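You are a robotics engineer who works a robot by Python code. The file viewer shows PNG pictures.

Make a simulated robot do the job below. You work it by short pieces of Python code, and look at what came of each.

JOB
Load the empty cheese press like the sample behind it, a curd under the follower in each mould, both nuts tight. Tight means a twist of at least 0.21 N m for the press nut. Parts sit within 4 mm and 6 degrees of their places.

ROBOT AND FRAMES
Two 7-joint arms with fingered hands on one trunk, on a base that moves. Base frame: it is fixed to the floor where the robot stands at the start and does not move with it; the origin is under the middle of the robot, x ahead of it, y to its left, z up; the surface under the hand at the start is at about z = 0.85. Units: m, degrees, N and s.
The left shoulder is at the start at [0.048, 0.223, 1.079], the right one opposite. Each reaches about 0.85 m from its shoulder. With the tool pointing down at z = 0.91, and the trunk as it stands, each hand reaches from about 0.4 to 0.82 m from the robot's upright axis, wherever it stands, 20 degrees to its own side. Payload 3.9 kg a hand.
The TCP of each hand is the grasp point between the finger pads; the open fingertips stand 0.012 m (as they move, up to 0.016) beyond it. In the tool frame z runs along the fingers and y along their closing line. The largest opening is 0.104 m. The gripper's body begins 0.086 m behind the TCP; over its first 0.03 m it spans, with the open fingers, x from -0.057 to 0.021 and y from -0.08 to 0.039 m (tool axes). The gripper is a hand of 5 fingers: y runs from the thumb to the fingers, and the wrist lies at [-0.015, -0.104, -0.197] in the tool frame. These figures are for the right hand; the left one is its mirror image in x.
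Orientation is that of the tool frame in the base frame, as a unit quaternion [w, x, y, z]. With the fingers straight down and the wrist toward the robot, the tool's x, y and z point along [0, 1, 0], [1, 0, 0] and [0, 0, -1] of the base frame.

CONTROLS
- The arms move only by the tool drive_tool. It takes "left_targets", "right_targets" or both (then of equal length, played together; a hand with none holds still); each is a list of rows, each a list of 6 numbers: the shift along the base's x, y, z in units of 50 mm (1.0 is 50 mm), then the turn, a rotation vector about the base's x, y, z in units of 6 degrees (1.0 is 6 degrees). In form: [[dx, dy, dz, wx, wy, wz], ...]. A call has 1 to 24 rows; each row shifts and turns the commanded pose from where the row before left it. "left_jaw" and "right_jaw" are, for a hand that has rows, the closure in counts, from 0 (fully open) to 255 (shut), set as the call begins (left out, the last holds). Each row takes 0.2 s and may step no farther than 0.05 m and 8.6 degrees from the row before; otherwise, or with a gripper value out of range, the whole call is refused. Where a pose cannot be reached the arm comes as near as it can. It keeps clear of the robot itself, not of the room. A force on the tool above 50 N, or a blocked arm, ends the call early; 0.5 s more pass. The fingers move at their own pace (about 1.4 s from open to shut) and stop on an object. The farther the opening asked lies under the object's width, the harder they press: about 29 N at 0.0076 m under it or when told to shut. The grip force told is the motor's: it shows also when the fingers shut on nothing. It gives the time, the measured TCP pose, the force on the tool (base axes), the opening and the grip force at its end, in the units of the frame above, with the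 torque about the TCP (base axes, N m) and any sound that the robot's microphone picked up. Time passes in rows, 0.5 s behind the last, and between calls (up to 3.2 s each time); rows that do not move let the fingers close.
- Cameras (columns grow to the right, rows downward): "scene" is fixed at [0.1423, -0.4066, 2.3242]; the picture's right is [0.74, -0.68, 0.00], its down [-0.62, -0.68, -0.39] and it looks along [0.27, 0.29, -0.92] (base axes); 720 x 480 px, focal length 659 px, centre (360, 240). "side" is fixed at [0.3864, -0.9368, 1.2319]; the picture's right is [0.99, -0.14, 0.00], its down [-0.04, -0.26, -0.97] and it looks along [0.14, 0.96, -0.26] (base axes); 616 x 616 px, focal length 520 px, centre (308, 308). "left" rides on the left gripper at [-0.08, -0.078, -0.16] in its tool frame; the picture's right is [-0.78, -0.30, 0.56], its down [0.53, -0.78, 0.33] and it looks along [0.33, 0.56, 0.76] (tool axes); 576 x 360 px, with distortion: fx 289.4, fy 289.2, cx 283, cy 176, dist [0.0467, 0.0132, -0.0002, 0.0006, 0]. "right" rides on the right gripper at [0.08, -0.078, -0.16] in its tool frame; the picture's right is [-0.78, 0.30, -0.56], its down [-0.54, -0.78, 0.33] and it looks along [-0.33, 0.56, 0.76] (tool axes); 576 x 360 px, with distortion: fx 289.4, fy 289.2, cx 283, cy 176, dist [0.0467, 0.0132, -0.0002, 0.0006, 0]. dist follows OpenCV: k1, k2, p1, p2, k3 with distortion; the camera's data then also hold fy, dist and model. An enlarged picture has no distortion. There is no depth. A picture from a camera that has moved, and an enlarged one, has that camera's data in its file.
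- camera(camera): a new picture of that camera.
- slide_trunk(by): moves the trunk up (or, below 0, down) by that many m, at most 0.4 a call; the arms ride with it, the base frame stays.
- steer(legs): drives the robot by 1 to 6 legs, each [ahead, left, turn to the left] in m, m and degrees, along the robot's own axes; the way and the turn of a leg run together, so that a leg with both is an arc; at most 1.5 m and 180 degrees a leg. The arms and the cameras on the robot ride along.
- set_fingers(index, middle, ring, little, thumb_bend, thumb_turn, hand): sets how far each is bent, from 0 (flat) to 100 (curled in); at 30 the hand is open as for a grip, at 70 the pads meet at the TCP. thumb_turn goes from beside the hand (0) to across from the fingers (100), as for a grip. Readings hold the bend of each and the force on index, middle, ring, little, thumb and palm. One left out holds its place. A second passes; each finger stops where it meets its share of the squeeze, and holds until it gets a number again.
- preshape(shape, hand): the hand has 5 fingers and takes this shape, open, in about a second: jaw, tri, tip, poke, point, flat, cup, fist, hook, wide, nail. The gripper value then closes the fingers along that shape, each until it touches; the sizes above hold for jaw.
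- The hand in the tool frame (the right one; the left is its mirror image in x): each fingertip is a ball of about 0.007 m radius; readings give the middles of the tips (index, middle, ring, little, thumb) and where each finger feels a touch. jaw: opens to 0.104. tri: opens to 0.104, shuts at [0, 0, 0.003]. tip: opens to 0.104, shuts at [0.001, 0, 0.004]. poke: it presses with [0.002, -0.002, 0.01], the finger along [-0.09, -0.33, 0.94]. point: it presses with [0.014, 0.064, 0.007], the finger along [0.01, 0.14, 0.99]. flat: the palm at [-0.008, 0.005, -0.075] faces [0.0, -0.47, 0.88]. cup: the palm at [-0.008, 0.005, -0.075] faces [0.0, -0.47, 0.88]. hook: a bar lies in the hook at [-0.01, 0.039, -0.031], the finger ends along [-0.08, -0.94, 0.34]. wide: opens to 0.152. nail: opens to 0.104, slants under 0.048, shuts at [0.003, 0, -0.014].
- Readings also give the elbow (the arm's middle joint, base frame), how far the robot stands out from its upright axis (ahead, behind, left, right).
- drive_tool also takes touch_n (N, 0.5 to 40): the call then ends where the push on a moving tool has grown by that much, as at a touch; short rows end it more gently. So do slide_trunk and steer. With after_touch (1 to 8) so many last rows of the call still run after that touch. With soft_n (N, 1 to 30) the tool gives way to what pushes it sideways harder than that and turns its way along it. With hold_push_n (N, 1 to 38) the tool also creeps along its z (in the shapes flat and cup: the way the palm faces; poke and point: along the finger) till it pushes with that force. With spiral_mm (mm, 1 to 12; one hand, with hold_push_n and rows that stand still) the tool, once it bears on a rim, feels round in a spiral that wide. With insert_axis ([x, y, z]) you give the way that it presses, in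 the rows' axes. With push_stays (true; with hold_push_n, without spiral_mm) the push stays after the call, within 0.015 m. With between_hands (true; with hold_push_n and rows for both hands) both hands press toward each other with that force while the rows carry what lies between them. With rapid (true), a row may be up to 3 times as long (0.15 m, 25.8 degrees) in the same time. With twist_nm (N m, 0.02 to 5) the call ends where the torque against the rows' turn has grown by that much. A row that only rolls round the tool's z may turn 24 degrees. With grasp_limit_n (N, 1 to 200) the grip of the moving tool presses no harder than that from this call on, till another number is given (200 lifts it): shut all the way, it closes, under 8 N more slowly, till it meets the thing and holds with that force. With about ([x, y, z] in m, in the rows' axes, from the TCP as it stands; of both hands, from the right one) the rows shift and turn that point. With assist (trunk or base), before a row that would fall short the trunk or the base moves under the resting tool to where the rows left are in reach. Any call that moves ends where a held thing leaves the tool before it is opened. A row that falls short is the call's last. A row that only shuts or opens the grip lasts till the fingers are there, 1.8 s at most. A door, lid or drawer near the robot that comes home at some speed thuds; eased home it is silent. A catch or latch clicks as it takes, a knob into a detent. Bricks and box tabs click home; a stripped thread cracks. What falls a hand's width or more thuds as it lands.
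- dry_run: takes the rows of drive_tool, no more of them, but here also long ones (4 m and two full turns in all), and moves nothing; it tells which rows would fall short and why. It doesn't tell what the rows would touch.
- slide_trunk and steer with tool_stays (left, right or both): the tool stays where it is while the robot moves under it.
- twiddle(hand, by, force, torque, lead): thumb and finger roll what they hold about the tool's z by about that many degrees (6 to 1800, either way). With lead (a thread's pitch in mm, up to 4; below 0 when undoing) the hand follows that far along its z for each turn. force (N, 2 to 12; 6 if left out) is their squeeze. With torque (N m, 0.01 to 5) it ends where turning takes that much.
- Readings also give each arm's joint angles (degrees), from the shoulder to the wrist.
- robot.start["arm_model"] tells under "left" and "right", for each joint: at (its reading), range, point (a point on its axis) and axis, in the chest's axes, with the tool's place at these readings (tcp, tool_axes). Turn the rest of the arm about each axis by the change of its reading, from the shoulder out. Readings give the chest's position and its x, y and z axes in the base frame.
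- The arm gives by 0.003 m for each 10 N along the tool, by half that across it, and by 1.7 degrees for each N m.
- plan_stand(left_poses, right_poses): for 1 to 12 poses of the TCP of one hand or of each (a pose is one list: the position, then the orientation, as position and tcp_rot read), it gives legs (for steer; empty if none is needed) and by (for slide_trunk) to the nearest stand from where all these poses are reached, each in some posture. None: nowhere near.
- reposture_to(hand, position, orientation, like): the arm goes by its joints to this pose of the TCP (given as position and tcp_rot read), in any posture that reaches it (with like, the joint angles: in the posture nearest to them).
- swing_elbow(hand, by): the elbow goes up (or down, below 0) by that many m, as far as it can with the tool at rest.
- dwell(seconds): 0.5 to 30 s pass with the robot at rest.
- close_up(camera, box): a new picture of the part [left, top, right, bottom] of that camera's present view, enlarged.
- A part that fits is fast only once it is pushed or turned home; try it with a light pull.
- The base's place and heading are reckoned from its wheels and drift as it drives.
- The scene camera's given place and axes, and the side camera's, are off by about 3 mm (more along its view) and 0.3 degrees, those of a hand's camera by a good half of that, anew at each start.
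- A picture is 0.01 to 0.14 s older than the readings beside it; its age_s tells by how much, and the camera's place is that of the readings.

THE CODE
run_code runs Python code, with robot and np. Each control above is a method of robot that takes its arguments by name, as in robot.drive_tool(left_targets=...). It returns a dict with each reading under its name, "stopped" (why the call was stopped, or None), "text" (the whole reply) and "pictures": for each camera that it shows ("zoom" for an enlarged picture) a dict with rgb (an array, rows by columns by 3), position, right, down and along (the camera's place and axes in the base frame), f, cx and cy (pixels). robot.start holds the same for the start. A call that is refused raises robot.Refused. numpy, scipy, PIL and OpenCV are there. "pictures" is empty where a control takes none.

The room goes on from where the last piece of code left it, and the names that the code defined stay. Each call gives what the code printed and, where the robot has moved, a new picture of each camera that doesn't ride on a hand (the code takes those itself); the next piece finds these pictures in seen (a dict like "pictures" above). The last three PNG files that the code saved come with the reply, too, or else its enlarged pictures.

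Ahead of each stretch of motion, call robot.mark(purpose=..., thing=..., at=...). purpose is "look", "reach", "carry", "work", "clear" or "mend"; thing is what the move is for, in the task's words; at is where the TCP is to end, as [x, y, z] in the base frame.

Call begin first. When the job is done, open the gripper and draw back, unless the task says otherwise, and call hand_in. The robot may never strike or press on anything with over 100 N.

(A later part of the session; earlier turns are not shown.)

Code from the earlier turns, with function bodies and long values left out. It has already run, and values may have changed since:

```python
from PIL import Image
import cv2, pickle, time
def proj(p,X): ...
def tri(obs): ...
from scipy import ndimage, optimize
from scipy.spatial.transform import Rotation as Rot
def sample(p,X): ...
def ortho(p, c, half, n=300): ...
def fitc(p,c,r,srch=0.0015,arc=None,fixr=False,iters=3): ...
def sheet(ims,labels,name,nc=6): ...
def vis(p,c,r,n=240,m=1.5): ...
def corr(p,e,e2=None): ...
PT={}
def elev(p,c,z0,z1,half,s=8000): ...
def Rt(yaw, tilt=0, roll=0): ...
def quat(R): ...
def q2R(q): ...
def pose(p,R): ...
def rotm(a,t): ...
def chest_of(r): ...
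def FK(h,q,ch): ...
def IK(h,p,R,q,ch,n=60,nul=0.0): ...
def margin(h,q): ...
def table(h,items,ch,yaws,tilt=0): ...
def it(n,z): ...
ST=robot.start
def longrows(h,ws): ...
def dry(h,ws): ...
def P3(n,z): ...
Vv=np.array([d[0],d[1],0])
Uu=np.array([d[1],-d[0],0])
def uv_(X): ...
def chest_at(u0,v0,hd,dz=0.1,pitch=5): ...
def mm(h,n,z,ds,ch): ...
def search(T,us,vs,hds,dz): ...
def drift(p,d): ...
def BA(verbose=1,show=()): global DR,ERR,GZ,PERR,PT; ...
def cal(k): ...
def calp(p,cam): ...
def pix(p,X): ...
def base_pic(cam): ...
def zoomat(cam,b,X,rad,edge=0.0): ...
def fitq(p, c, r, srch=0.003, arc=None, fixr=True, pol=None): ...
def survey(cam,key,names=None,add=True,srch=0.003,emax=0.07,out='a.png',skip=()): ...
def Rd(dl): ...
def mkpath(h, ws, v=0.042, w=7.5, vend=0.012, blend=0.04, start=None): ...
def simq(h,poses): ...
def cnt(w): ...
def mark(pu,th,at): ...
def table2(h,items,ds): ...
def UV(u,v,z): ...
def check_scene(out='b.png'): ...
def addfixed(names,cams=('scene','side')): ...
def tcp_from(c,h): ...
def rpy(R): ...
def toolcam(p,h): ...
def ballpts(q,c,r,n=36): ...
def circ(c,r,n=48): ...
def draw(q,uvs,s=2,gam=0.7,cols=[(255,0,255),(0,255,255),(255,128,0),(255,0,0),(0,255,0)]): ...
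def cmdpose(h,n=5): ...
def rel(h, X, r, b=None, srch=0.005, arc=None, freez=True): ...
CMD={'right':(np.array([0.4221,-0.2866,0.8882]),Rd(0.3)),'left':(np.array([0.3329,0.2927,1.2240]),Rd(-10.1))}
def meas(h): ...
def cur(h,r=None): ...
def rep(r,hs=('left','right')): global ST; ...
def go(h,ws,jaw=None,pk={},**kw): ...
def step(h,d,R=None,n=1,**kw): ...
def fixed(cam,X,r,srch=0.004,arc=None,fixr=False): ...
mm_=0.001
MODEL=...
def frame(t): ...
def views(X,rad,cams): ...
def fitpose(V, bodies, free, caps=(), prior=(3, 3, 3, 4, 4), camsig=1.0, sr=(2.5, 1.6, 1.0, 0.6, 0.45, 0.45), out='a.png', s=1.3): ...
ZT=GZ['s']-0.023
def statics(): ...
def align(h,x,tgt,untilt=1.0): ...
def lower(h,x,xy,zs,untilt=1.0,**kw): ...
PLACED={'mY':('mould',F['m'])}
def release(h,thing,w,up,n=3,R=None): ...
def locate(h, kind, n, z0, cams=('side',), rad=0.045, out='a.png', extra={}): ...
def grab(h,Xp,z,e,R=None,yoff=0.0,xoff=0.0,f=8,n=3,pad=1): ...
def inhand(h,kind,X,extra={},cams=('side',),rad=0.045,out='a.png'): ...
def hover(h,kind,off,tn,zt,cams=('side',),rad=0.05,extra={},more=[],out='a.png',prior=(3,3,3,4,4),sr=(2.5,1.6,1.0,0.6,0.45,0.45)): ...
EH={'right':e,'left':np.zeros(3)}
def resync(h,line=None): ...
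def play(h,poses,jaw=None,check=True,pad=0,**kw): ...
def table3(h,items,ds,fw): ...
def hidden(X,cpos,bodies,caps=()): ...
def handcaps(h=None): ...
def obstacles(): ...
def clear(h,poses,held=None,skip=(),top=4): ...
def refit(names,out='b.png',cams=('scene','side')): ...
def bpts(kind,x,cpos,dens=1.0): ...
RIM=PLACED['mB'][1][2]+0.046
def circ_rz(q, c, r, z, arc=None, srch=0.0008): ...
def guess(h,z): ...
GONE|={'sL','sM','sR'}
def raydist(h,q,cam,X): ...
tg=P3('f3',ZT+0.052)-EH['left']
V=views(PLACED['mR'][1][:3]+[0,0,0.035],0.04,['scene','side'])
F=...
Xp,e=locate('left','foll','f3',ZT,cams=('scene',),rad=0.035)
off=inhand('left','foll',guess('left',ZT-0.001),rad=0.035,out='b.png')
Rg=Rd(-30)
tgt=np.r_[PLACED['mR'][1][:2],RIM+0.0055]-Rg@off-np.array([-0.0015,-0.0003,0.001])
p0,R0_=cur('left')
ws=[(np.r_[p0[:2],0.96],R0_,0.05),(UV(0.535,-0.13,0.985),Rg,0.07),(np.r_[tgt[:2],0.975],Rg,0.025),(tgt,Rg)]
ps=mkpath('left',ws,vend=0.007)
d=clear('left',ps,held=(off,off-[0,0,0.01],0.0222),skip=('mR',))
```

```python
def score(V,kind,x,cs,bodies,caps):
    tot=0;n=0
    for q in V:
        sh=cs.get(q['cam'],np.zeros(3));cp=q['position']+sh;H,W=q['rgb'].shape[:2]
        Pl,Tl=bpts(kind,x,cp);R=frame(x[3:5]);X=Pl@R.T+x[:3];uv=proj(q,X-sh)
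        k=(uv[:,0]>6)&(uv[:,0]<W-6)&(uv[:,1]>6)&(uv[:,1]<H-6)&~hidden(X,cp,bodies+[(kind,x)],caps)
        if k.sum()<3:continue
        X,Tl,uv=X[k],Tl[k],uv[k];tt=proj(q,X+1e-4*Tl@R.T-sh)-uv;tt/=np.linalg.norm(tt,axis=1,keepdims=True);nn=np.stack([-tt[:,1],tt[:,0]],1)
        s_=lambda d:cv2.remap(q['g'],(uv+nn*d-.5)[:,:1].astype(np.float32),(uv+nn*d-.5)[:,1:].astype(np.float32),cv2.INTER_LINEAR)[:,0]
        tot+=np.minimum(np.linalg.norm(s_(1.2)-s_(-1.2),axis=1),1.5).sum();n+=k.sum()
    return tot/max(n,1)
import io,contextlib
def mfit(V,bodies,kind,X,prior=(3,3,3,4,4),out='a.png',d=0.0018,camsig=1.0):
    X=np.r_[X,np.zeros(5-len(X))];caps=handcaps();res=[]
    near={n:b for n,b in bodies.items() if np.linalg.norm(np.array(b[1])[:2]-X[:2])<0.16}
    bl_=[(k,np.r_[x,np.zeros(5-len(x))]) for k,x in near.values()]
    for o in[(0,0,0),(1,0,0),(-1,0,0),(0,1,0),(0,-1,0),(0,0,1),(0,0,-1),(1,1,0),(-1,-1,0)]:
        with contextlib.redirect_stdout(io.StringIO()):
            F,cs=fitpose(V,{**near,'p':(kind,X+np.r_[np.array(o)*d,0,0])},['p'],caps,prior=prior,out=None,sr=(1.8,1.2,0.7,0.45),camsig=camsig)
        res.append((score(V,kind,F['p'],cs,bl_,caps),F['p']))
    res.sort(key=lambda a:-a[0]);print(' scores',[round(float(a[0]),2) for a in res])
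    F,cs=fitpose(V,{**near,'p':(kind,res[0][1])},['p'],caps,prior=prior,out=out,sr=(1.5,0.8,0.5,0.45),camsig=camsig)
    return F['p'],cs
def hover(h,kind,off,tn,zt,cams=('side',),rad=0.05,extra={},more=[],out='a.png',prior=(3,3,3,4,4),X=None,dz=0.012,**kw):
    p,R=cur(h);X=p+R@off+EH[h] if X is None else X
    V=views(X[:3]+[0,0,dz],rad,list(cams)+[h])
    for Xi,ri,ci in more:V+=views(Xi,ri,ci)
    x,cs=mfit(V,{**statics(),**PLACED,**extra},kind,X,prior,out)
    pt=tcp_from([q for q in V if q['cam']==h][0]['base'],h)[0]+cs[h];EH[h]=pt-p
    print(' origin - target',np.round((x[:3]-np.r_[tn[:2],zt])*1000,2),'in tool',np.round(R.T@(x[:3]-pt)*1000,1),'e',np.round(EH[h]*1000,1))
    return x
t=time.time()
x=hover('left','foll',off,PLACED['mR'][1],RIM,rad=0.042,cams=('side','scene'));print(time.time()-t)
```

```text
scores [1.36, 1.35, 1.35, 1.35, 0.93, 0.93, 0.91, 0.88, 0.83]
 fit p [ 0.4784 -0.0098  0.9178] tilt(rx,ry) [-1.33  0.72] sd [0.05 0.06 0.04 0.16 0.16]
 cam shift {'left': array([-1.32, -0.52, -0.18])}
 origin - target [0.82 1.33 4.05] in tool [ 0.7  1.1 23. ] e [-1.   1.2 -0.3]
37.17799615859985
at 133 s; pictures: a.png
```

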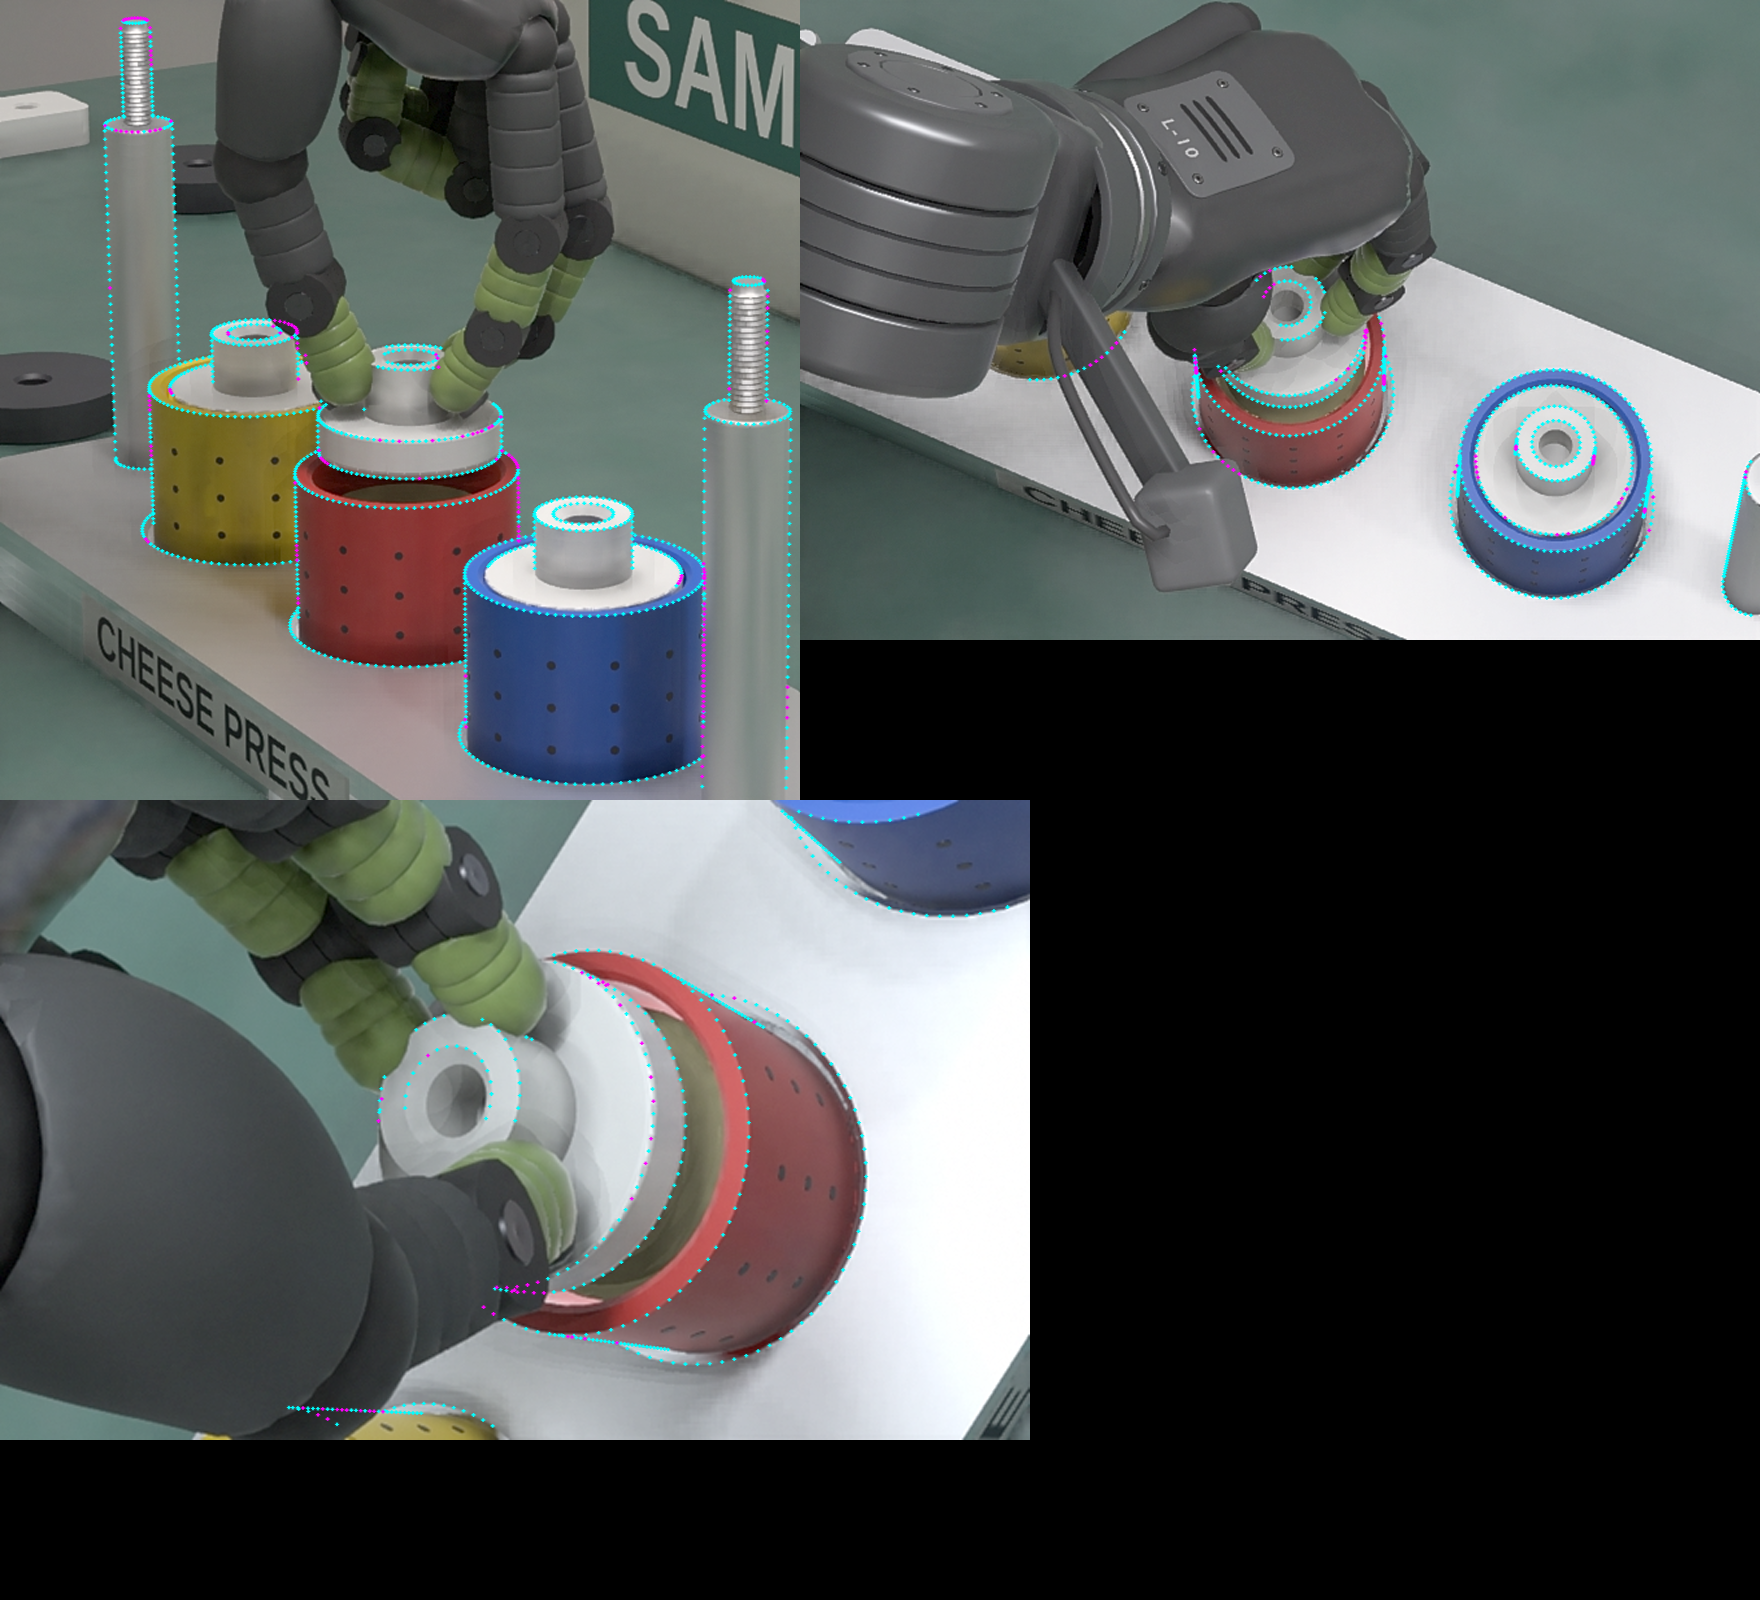

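```python
zs=RIM+np.array([3,0.5,-3,-6.5,-9,-10.3,-11])*mm_
r=lower('left',x,PLACED['mR'][1][:3]+[0.0,0.0,0],zs,touch_n=3,untilt=0.7)
x=hover('left','foll_in',off,PLACED['mR'][1],RIM,rad=0.042,X=np.r_[PLACED['mR'][1][:2],RIM-0.01])
```

```text
7 rows t 134.4 stopped: None
 left p [ 0.4766 -0.0146  0.9263] -cmd [-0.6 -1.3  0.3] rpy [  0.77  -0.69 -29.78] F [-0.8, -0.4, 1.4] T [-0.01, 0.02, -0.01] w 0.0133 g 9.0 [3.6, 5.2, 0.0, 0.0, 8.8, 0.1] 
   q [68.0, 19.4, -77.3, 109.1, 35.9, -85.1, 63.4] tips [[-0.0078, 0.0133, 0.0038], [0.01, 0.0153, 0.004], [-0.0003, -0.014, 0.0027]]
 scores [1.3, 1.29, 1.29, 1.28, 1.1, 1.06, 1.04, 1.02, 0.87]
 fit p [ 0.4775 -0.0135  0.9041] tilt(rx,ry) [-1.2  -0.78] sd [0.1  0.12 0.06 0.24 0.22]
 cam shift {'left': array([-1.39, -0.67,  0.02])}
 origin - target [-0.13 -2.37 -9.68] in tool [ 0.4  1.3 22.6] e [-1.3 -0.9  0.7]
at 134 s; pictures: scene, side, a.png
```

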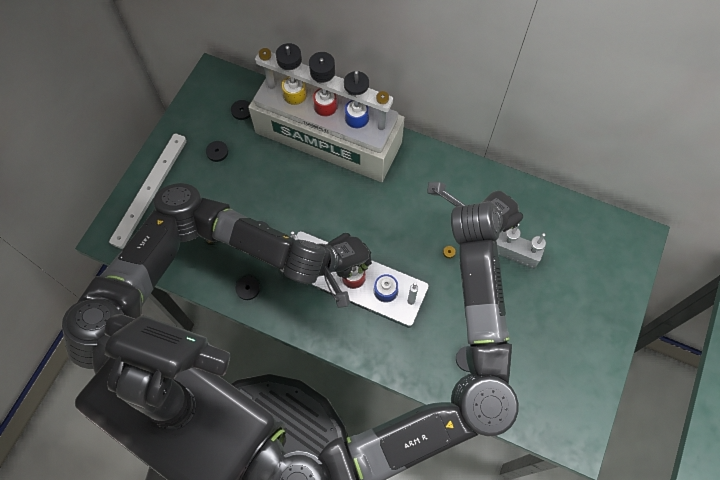

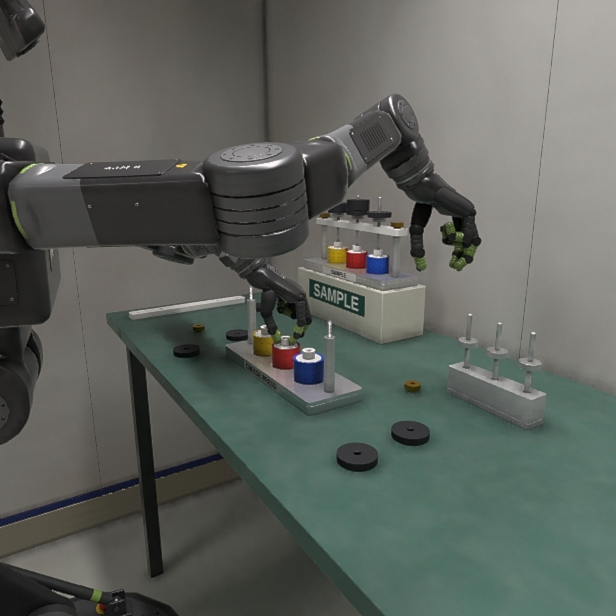

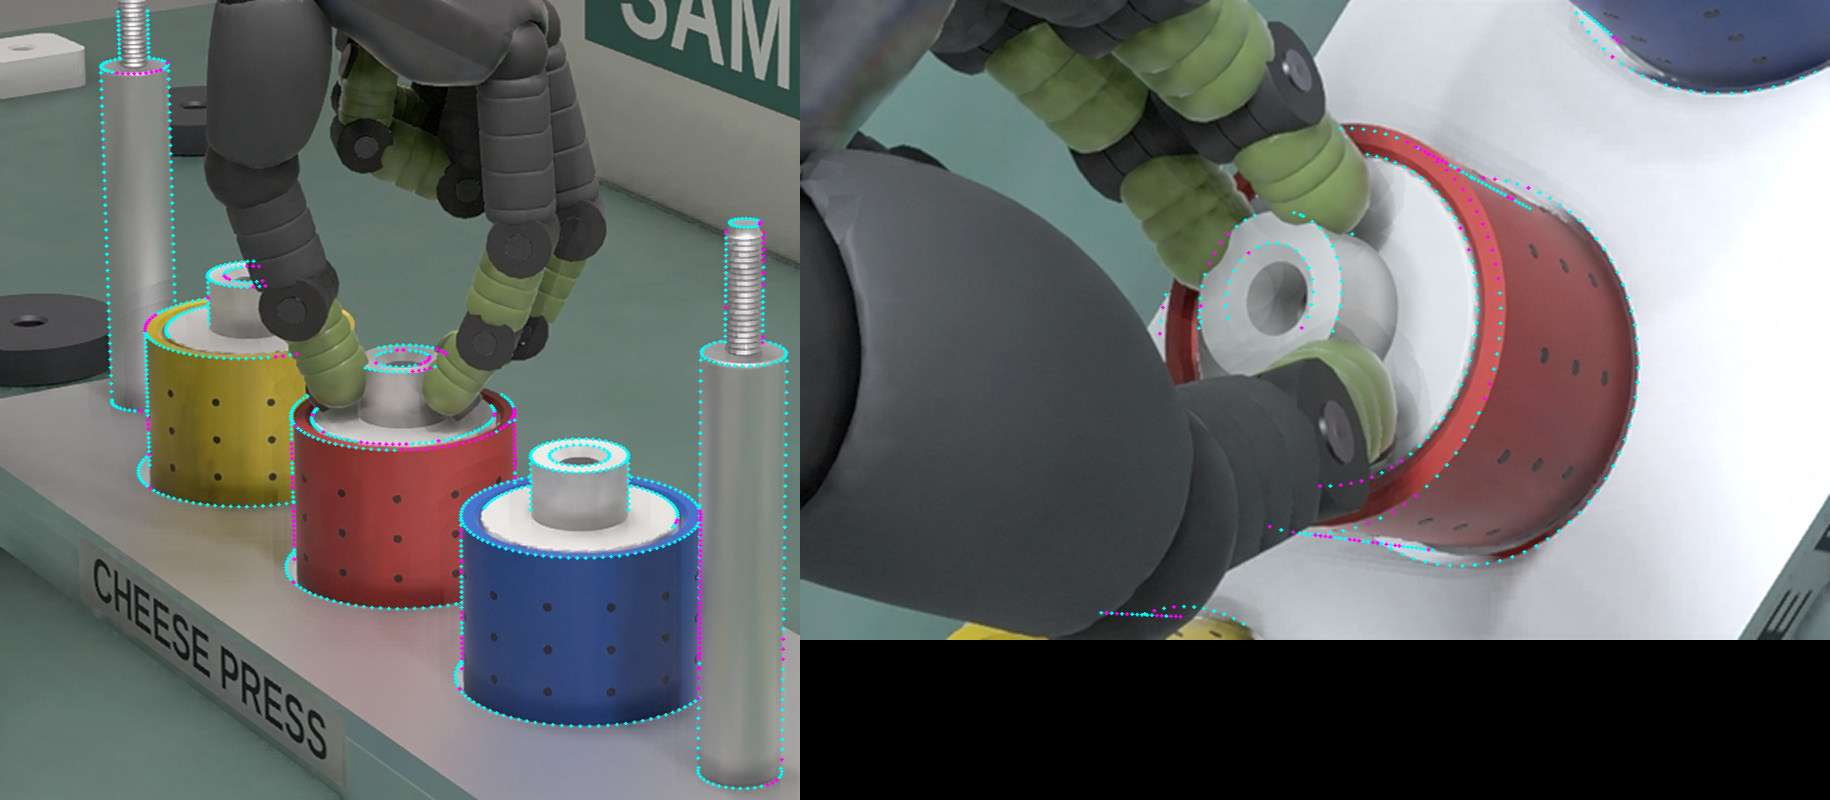

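```python
PLACED['fR']=('foll_in',np.r_[x[:3],0,0])
ZB=GZ['bar'];dirb=(PT['bar1']-PT['bar3']);dirb/=np.linalg.norm(dirb);ims=[];HB=[]
for s in[-0.1455,-0.082,0,0.082,0.1455]:
    c,rr,e_,im,q=fixed('scene',PT['bar3']+dirb*s,0.0055,0.002);HB.append(c);print(s,c,uv_(c),round(rr*1000,2),round(e_,2));ims.append(im)
HB=np.array(HB);dirb=HB[4]-HB[0];LB=np.linalg.norm(dirb);dirb/=LB;print('span',LB,'dir',np.degrees(np.arctan2(dirb@Vv,dirb@Uu)),(HB-HB[2])@dirb)
sheet(ims,['']*5,'a.png',5)
q=calp(zoomat('scene',base_pic('scene'),HB[0]+dirb*0.02,0.04),'scene');nb=np.cross([0,0,1],dirb)
s=np.arange(-30,30,0.1)*mm_
X=HB[0]+s[None,:,None]*dirb+s[:,None,None]*nb
im=np.ascontiguousarray(sample(q,X).clip(0,255).astype(np.uint8))
for k in range(0,600,50):cv2.line(im,(k,295),(k,305),(255,0,255));cv2.line(im,(295,k),(305,k),(255,0,255))
q=calp(zoomat('side',base_pic('side'),HB[0]+dirb*0.02,0.04),'side')
Image.fromarray(np.concatenate([im,elev(q,HB[0],ZT-0.015,ZT+0.035,0.03,12000)[:600]],1)).save('b.png')
print('posts',np.linalg.norm((PT['postL']-PT['postR'])[:2]),ZB-ZT)
```

```text
-0.1455 [0.1303 0.4458 0.866 ] [0.2979 0.3563 0.866 ] 5.51 0.05
-0.082 [0.1871 0.4728 0.866 ] [0.3608 0.3583 0.866 ] 5.5 0.06
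0 [0.2611 0.5078 0.866 ] [0.4426 0.3607 0.866 ] 5.51 0.04
0.082 [0.3351 0.5429 0.866 ] [0.5245 0.3633 0.866 ] 5.53 0.03
0.1455 [0.392  0.5699 0.866 ] [0.5874 0.3652 0.866 ] 5.55 0.02
span 0.28961763666517204 dir 1.759022892447005 [-0.1448 -0.0819  0.      0.0819  0.1448]
posts 0.29052396667513536 0.014243389965195585
at 134 s; pictures: a.png, b.png
```

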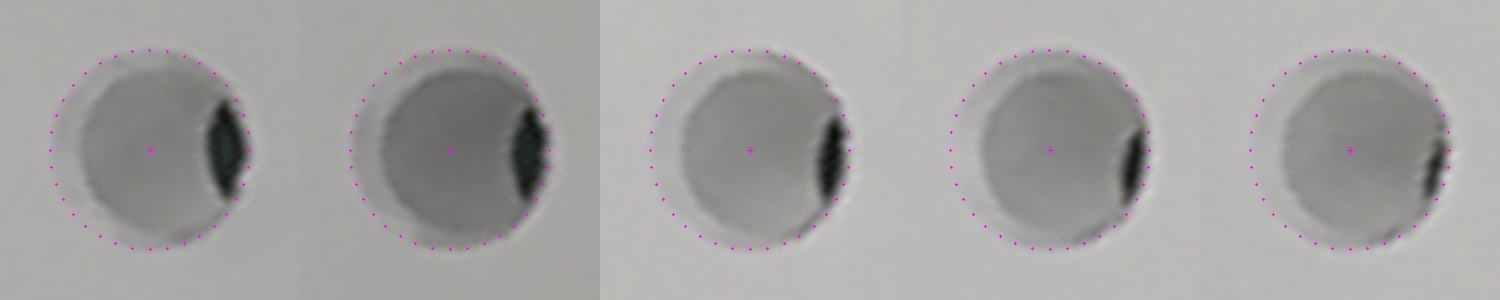

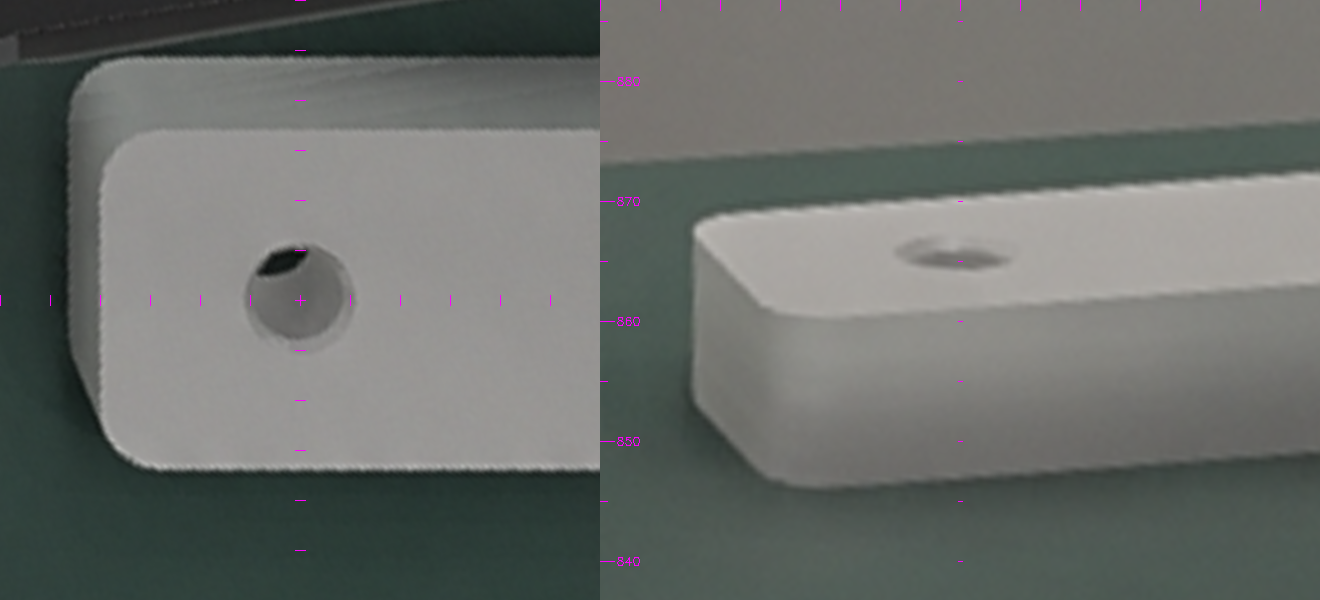

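```python
r=release('left','follower',0.040,0.03,R=Rd(-31))
EH['left']=np.array([-0.0015,-0.0003,0.001])
BARYAW=np.degrees(np.arctan2(dirb@Vv,dirb@Uu))
Rg=Rd(BARYAW-90);tg=np.r_[HB[2][:2],ZT+0.04]-EH['left'];p0,R0_=cur('left')
ws=[(np.r_[p0[:2],1.035],Rd(-33),0.04),(UV(0.44,0.05,1.025),Rd(-55),0.08),(tg+[0,0,0.05],Rg,0.035),(tg,Rg)]
ps=mkpath('left',ws,vend=0.008);d=clear('left',ps)
assert d>0.01
mark('reach','crossbar',np.r_[HB[2][:2],ZT+0.0135]);r=play('left',ps,jaw=cnt(0.052))
refit(['mR','fR'],out='b.png')
```

```text
4 rows t 136.7 stopped: None
 left p [ 0.4767 -0.0135  0.9544] -cmd [-0.5 -0.2 -1.6] rpy [  0.24   0.1  -30.83] F [0.0, 0.0, -0.1] T [-0.03, -0.01, -0.01] w 0.0391 g 0.1 [0.0, 0.0, 0.0, 0.0, 0.1, 0.1] 
   q [71.1, 19.7, -75.3, 109.8, 40.9, -86.5, 62.2] tips [[-0.0085, 0.0273, 0.004], [0.0087, 0.0265, 0.0038], [0.0001, -0.0273, 0.0035]]
 clearance [('postLs', 22, 'hand', 6), ('fR1', 28, 'hand', 0), ('fR0', 38, 'hand', 0), ('mR0', 38, 'hand', 0)] margins ((21, 4), np.float64(0.0001))
20 rows t 141.7 stopped: None
 left p [0.2637 0.5083 0.8916] -cmd [1.1 0.2 0.8] rpy [ -0.16  -0.2  -88.32] F [-0.5, 0.1, 0.0] T [-0.03, -0.02, -0.01] w 0.0492 g 0.1 [0.0, 0.0, 0.1, 0.0, 0.0, 0.1] 
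   q [46.8, 80.5, -56.6, 68.8, 125.3, -81.2, -98.8] tips [[-0.0093, 0.0328, 0.0046], [0.0079, 0.0336, 0.0042], [-0.0005, -0.0339, 0.0027]]
 fit mR [ 0.478  -0.0123  0.8677] tilt(rx,ry) [-0.07 -0.17] sd [0.05 0.06 0.04 0.08 0.06]
 fit fR [ 0.4776 -0.0122  0.9037] tilt(rx,ry) [ 0.6  -0.23] sd [0.04 0.04 0.03 0.11 0.1 ]
 cam shift {}
at 142 s; pictures: scene, side, b.png
```

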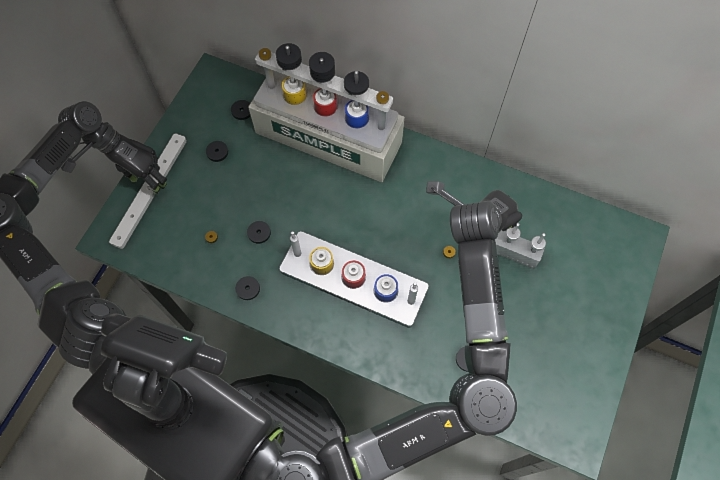

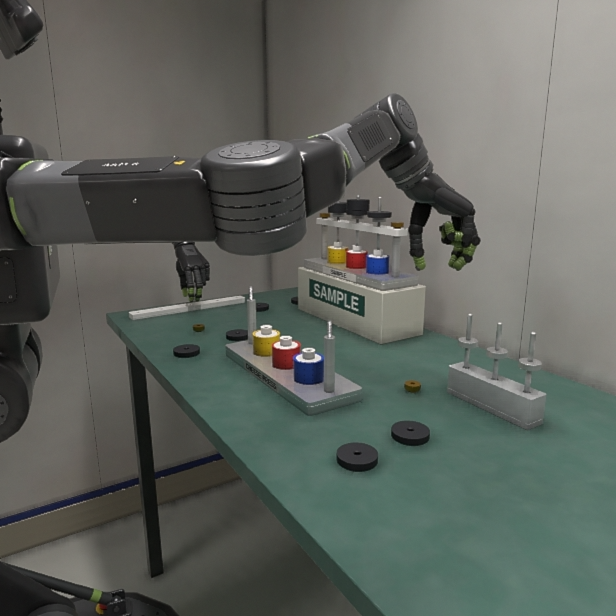

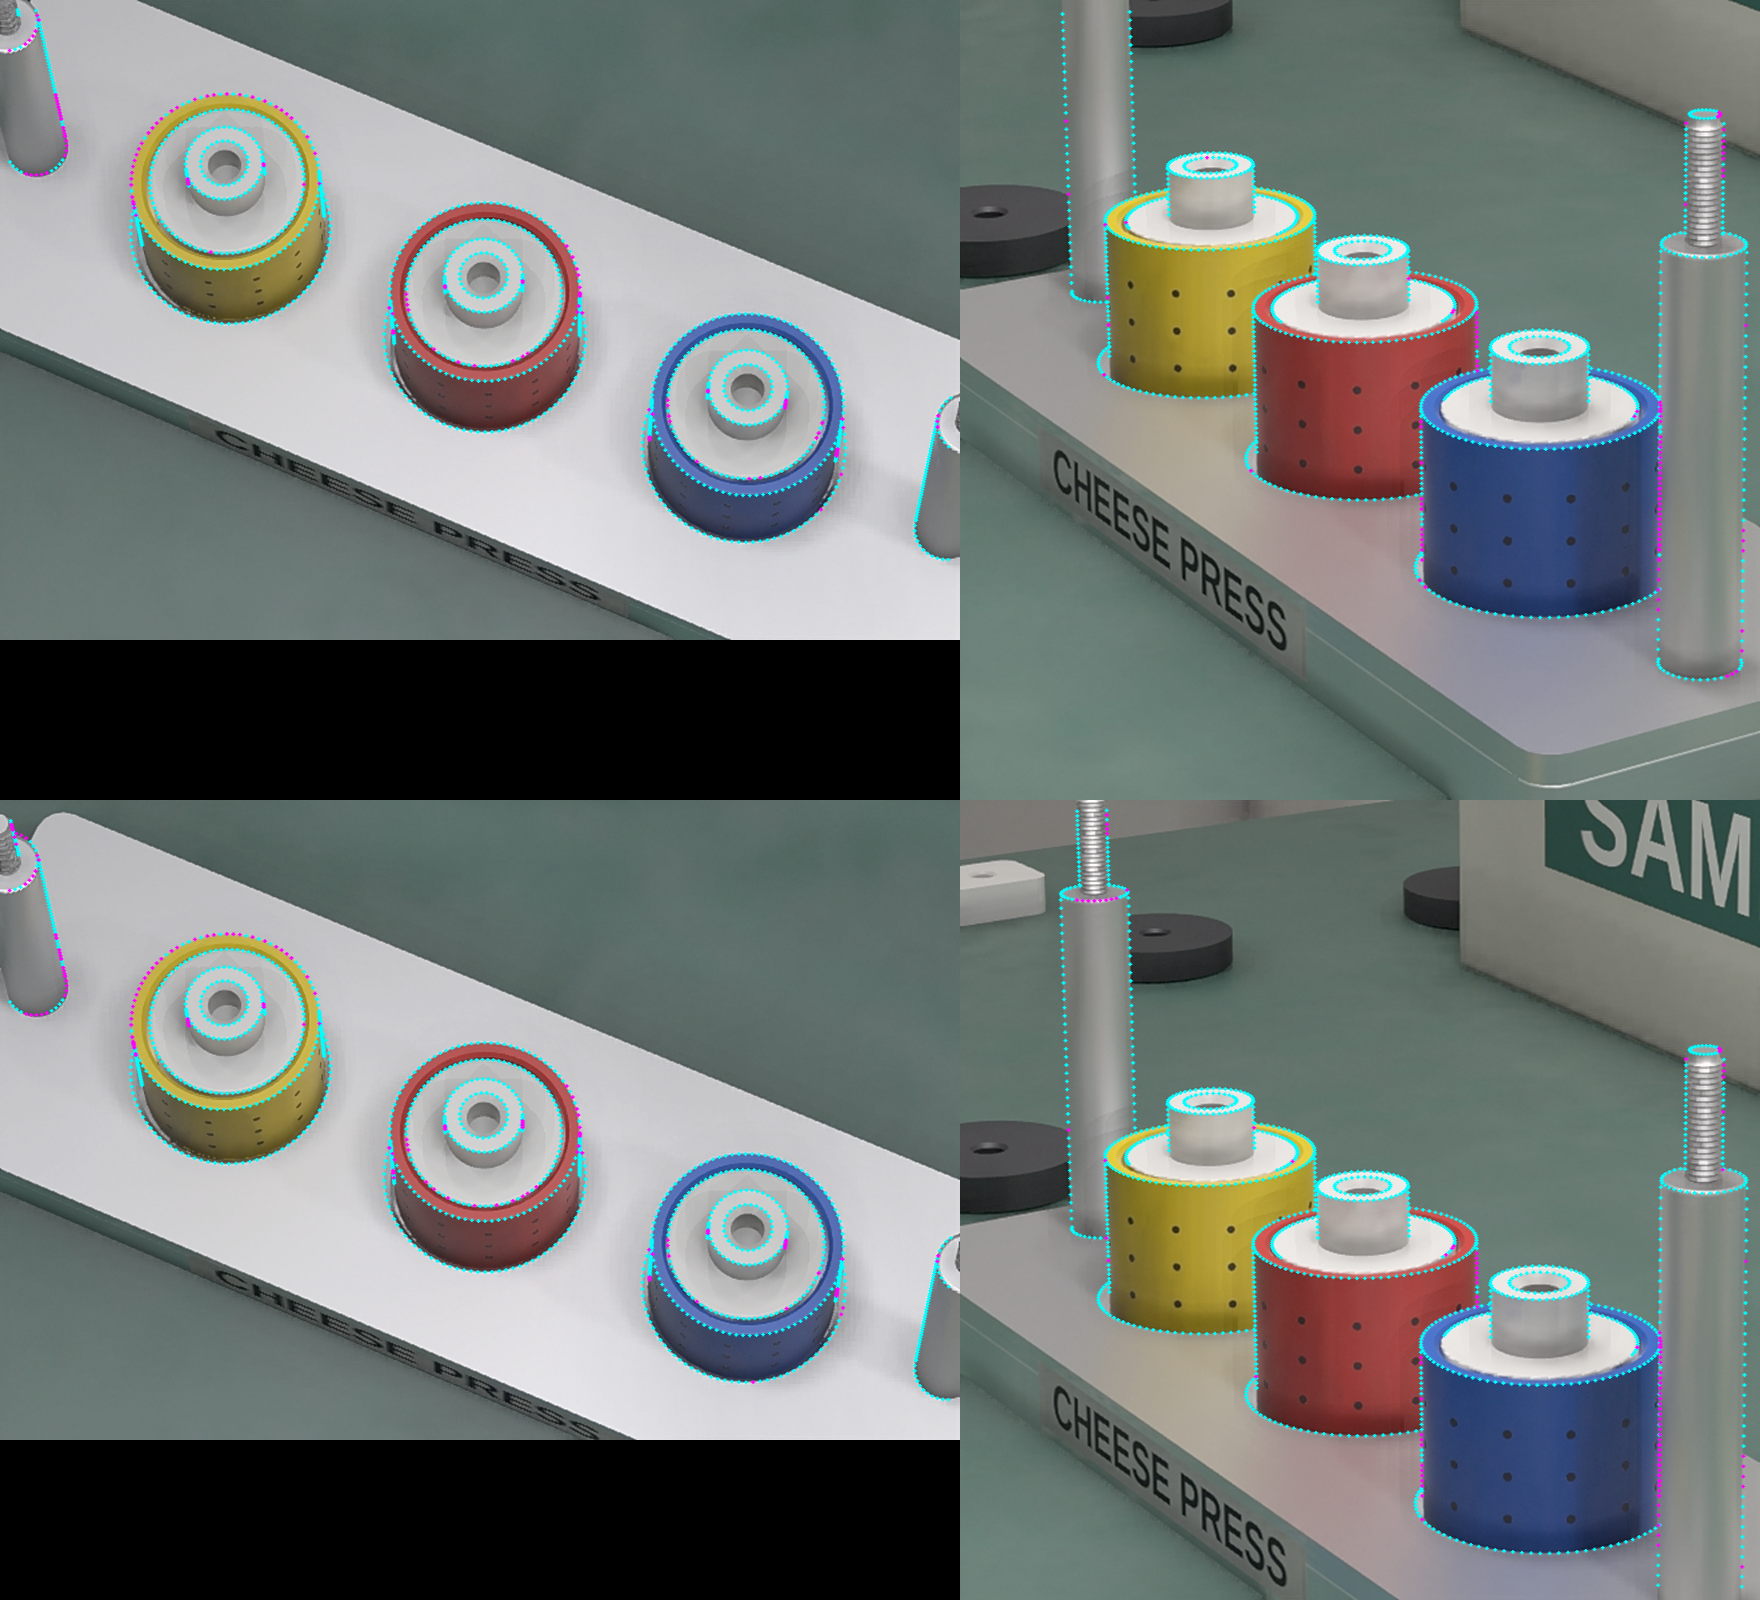

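```python
def X6(x): return np.r_[np.array(x,float),np.zeros(6-len(x))]
def FR(x): return Rot.from_rotvec([x[3],x[4],0]).as_matrix()@rotm(np.array([0,0,1.]),x[5])
def barpts():
    P=[];T=[];W=lambda u,v,z:np.outer(u,Uu)+np.outer(v,Vv)+np.outer(z+0*u,[0,0,1.])
    for z in(0,14):
        v=np.arange(-158,159,2.5)
        for sg in(-1,1):
            P.append(W(sg*17+0*v,v,z));T.append(W(0*v,1+0*v,0))
            u=np.arange(-11,11.1,1.0);P.append(W(u,sg*165+0*u,z));T.append(W(1+0*u,0*u,0))
            for s2 in(-1,1):
                a=np.linspace(0.1,1.47,7);P.append(W(s2*(11+6*np.cos(a)),sg*(159+6*np.sin(a)),z));T.append(W(-s2*np.sin(a),sg*np.cos(a),0))
    a=np.linspace(0,2*np.pi,30,endpoint=False)
    for v in(-145,-82,0,82,145):P.append(W(5.5*np.cos(a),v+5.5*np.sin(a),14));T.append(W(-np.sin(a),np.cos(a),0))
    return np.concatenate(P)*mm_,np.concatenate(T)
BARP=barpts();MODEL['bar']=dict(solid=[],circ=[],side=[],box=[([-17,-160,0],[17,160,14]),([-12,-165,0],[12,165,14])])
MODEL['stud']=dict(solid=[(9,-123,-28.2),(3.9,-28.2,0)],circ=[(3.2,0)],side=[(9,-120,-30),(3.9,-12,-2)])
def mpts(kind,x,cp):
    if kind=='bar':return BARP
    return bpts(kind,x[:5],cp)
def hidden(X,cpos,bodies,caps=()):
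    d=cpos-X;L=np.linalg.norm(d,axis=1,keepdims=True);d=d/L;hid=np.zeros(len(X),bool);L=L[:,0]/mm_
    for kind,x in bodies:
        M=MODEL[kind];x=X6(x);R=FR(x);o=(X-x[:3])@R/mm_;dd=d@R;dz=np.where(np.abs(dd[:,2])<1e-9,1e-9,dd[:,2])
        for r,z0,z1 in M['solid']:
            a=dd[:,0]**2+dd[:,1]**2+1e-12;b_=o[:,0]*dd[:,0]+o[:,1]*dd[:,1];c=o[:,0]**2+o[:,1]**2-(r-0.25)**2;D=b_*b_-a*c;sq=np.sqrt(np.maximum(D,0))
            ta,tb=(z0+.25-o[:,2])/dz,(z1-.25-o[:,2])/dz
            lo=np.maximum(np.maximum((-b_-sq)/a,np.minimum(ta,tb)),0.3);hi=np.minimum(np.minimum((-b_+sq)/a,np.maximum(ta,tb)),L)
            hid|=(D>0)&(hi>lo)
        for lo_,hi_ in M.get('box',[]):
            B_=np.stack([Uu,Vv,[0,0,1.]],1);ob=o@B_;db=dd@B_;db=np.where(np.abs(db)<1e-9,1e-9,db)
            ta,tb=(np.array(lo_)+.2-ob)/db,(np.array(hi_)-.2-ob)/db
            hid|=np.minimum(np.maximum(ta,tb).min(1),L)>np.maximum(np.minimum(ta,tb).max(1),0.3)
    if len(caps):
        A=[];Rr=[]
        for a,b_,r in caps:
            n=max(3,int(3*np.linalg.norm(b_-a)/r)+1);A.append(a+(b_-a)*np.linspace(0,1,n)[:,None]);Rr+=[r]*n
        A=np.concatenate(A);Rr=np.array(Rr)
        t_=d@A.T-(X*d).sum(1)[:,None];w2=(A*A).sum(1)[None]-2*X@A.T+(X*X).sum(1)[:,None];tc=np.clip(t_,0,L[:,None]*mm_)
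        hid|=((w2-2*tc*t_+tc*tc)<Rr[None]**2).any(1)
    return hid
def edges(q,sh,kind,xb,others,caps):
    cp=q['position']+sh;H,W=q['rgb'].shape[:2];Pl,Tl=mpts(kind,xb,cp);R=FR(xb);X=Pl@R.T+xb[:3];uv=proj(q,X-sh)
    k=(uv[:,0]>6)&(uv[:,0]<W-6)&(uv[:,1]>6)&(uv[:,1]<H-6)&((X-cp)@q['along']>0.02)
    if k.sum()<3:return None
    k[k]=~hidden(X[k],cp,others,caps)
    if k.sum()<3:return None
    Pl,Tl,X,uv=Pl[k],Tl[k],X[k],uv[k];tt=proj(q,X+1e-4*Tl@R.T-sh)-uv;tt/=np.linalg.norm(tt,axis=1,keepdims=True)+1e-12
    return Pl,uv,tt,np.stack([-tt[:,1],tt[:,0]],1),q['f']/((X-cp)@q['along'])*mm_
def fitpose(V,bodies,free,caps=(),prior=(3,3,3,4,4),camsig=1.0,sr=(2.5,1.6,1.0,0.6,0.45,0.45),out='a.png',ncol=2):
    B={n:(k,X6(x)) for n,(k,x) in bodies.items()};hc=sorted({q['cam'] for q in V if q['cam'] in('left','right')});nf=6*len(free)
    x0=np.concatenate([B[n][1] for n in free]+[np.zeros(3)]*len(hc));x=x0.copy();pr=prior if isinstance(prior,dict) else {n:prior for n in free}
    UN=np.array([mm_]*3+[np.pi/180]*3)
    sg=np.concatenate([np.array(list(pr[n])+[1e-3]*(6-len(pr[n])))*UN for n in free]+[np.full(3,camsig*mm_)]*len(hc))
    def un(x):
        Bx=dict(B)
        for i,n in enumerate(free):Bx[n]=(B[n][0],x[6*i:6*i+6])
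        return Bx,{c:x[nf+3*i:nf+3*i+3] for i,c in enumerate(hc)}
    for q in V:
        if 'g' not in q:q['g']=np.sqrt(q['rgb'].astype(np.float32)+4)
    for it_,rng in enumerate(sr):
        Bx,cs=un(x);meas_=[]
        for q in V:
            for n,(k,xb) in Bx.items():
                if n not in free and q['cam'] not in hc and not(out and it_==len(sr)-1):continue
                E_=edges(q,cs.get(q['cam'],np.zeros(3)),k,xb,list(Bx.values()),caps)
                if E_ is None:continue
                Pl,uv,tt,nn,ppm=E_;o=np.linspace(-1,1,41)[None,:]*np.maximum(rng*ppm,2.0)[:,None];G=0
                for al in(-1.5,0,1.5):
                    for dd in(-0.9,0.9):
                        S_=(uv[:,None,:]+nn[:,None,:]*(o+dd)[...,None]+al*tt[:,None,:]-0.5).astype(np.float32)
                        G=G+np.sign(dd)*cv2.remap(q['g'],S_[...,0],S_[...,1],cv2.INTER_CUBIC,borderMode=cv2.BORDER_REPLICATE)
                g=np.linalg.norm(G,axis=2)/3;pk_=np.zeros_like(g,bool);pk_[:,1:-1]=(g[:,1:-1]>=g[:,:-2])&(g[:,1:-1]>g[:,2:])
                scr=np.where(pk_,np.minimum(g,2.0)**0.7*np.exp(-0.7*np.linspace(-1,1,41)**2),0);kk=scr.argmax(1);ii=np.arange(len(kk))
                meas_.append((q,n,Pl,uv+nn*o[ii,kk][:,None],nn,ppm,np.clip(g[ii,kk]/0.8,0,1)*(scr[ii,kk]>0)))
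        def f(x):
            Bx,cs=un(x);r=[];Rs={n:FR(b[1]) for n,b in Bx.items()};k=max(0.12,rng/5)
            for q,n,Pl,E,nn,ppm,w in meas_:
                d=((proj(q,Pl@Rs[n].T+Bx[n][1][:3]-cs.get(q['cam'],0))-E)*nn).sum(1)/ppm
                r.append(w*np.sign(d)*np.sqrt(np.log1p((d/k)**2))*k/0.25)
            return np.concatenate(r+[(x-x0)/sg])
        so=optimize.least_squares(f,x,x_scale=sg,max_nfev=15);x=so.x
    Bx,cs=un(x);cov=np.sqrt(np.diag(np.linalg.inv(so.jac.T@so.jac)));ims=[]
    if out:
        for q in V:
            good=[];badp=[]
            for qq,n,Pl,E,nn,ppm,w in meas_:
                if qq is not q:continue
                xb=Bx[n][1];uv=proj(q,Pl@FR(xb).T+xb[:3]-cs.get(q['cam'],0));ok=(np.abs(((uv-E)*nn).sum(1)/ppm)<0.25)&(w>0.2)
                good+=list(uv[ok]);badp+=list(uv[~ok])
            ims.append(draw(q,[np.array(good),np.array(badp)],560/q['rgb'].shape[0],cols=[(0,255,255),(255,0,255)])[:559])
        rows_=[np.concatenate(ims[i:i+ncol],1) for i in range(0,len(ims),ncol)];Wm=max(r.shape[1] for r in rows_)
        Image.fromarray(np.concatenate([np.pad(r,((0,0),(0,Wm-r.shape[1]),(0,0))) for r in rows_],0)).save(out)
    for i,n in enumerate(free):print(' fit',n,Bx[n][1][:3],'rot',np.round(np.degrees(Bx[n][1][3:]),2),'sd',np.round(cov[6*i:6*i+6]/UN,2))
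    if hc:print(' cam shift',{c:np.round(v*1000,2) for c,v in cs.items()})
    return {n:Bx[n][1] for n in free},cs
def score(V,kind,x,cs,bodies,caps):
    tot=0;n=0
    for q in V:
        E_=edges(q,cs.get(q['cam'],np.zeros(3)),kind,x,bodies+[(kind,x)],caps)
        if E_ is None:continue
        _,uv,tt,nn,_=E_;s_=lambda d:cv2.remap(q['g'],(uv+nn*d-.5)[:,:1].astype(np.float32),(uv+nn*d-.5)[:,1:].astype(np.float32),cv2.INTER_LINEAR)[:,0]
        tot+=np.minimum(np.linalg.norm(s_(1.2)-s_(-1.2),axis=1),1.5).sum();n+=len(uv)
    return tot/max(n,1)
def mfit(V,bodies,kind,X,prior=(3,3,3,4,4),out='a.png',d=0.0018,camsig=1.0,starts=None,ncol=2,near_r=0.16):
    X=X6(X);caps=handcaps();res=[]
    near={n:b for n,b in bodies.items() if np.linalg.norm(np.array(b[1])[:2]-X[:2])<near_r or b[0]=='bar'};bl_=[(k,X6(x)) for k,x in near.values()]
    for o in starts or [np.r_[np.array(o)*d,0,0,0] for o in[(0,0,0),(1,0,0),(-1,0,0),(0,1,0),(0,-1,0),(0,0,1),(0,0,-1),(1,1,0),(-1,-1,0)]]:
        with contextlib.redirect_stdout(io.StringIO()):
            F,cs=fitpose(V,{**near,'p':(kind,X+o)},['p'],caps,prior=prior,out=None,sr=(1.8,1.2,0.7,0.45),camsig=camsig)
        res.append((score(V,kind,F['p'],cs,bl_,caps),F['p']))
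    res.sort(key=lambda a:-a[0]);print(' scores',[round(float(a[0]),2) for a in res])
    F,cs=fitpose(V,{**near,'p':(kind,res[0][1])},['p'],caps,prior=prior,out=out,sr=(1.5,0.8,0.5,0.45),camsig=camsig,ncol=ncol)
    return F['p'],cs
ZP=GZ['s']+0.1229
V=views([P3('postL',0.97),P3('postR',0.97)],0.04,['scene','side'])
F,cs=fitpose(V,{**statics(),**PLACED},['postL','postR'],handcaps(),prior=(1,1,1,.01,.01),out='b.png',sr=(1,0.6,0.45))
print((F['postL'][:3]-PT['postL'])*1000,(F['postR'][:3]-PT['postR'])*1000,np.linalg.norm(F['postL'][:2]-F['postR'][:2]),uv_(F['postL'][:3]),uv_(F['postR'][:3]))
POST=F
xb=np.r_[HB[2][:2],ZT,0,0,np.radians(BARYAW-90)]
V=views([HB[0]+dirb*0.03,HB[4]-dirb*0.03],0.05,['scene'])+views([HB[0]+dirb*0.03,HB[2]-dirb*0.03],0.05,['left'])
F,cs=fitpose(V,{'bar':('bar',xb)},['bar'],handcaps(),prior=(1,1,.1,.01,.01,.3),camsig=2,sr=(3,2,1,0.6,0.45))
xb=F['bar'];p,R=tcp_from(V[-1]['base'],'left');e=p+cs['left']-CMD['left'][0];print('e',e*1000,rpy(R))
```

```text
fit postL [0.4196 0.121  0.9977] rot [ 0. -0. -0.] sd [0.03 0.06 0.06 0.01 0.01 0.  ]
 fit postR [ 0.5358 -0.1444  0.9977] rot [-0. -0. -0.] sd [0.03 0.04 0.06 0.01 0.01 0.  ]
[-0.1165 -0.7077  1.1012] [-0.1383  0.1344  1.0838] 0.2897436386215891 [ 0.4329 -0.0572  0.9977] [ 0.4331 -0.3469  0.9977]
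 fit bar [0.2612 0.508  0.8517] rot [  0.    -0.   -88.24] sd [0.03 0.06 0.1  0.01 0.01 0.01]
 cam shift {'left': array([-0.23, -0.17,  0.19])}
e [-0.5679  0.2741 -0.1501] [ -0.2   -0.16 -88.29]
at 142 s; pictures: b.png, a.png
```

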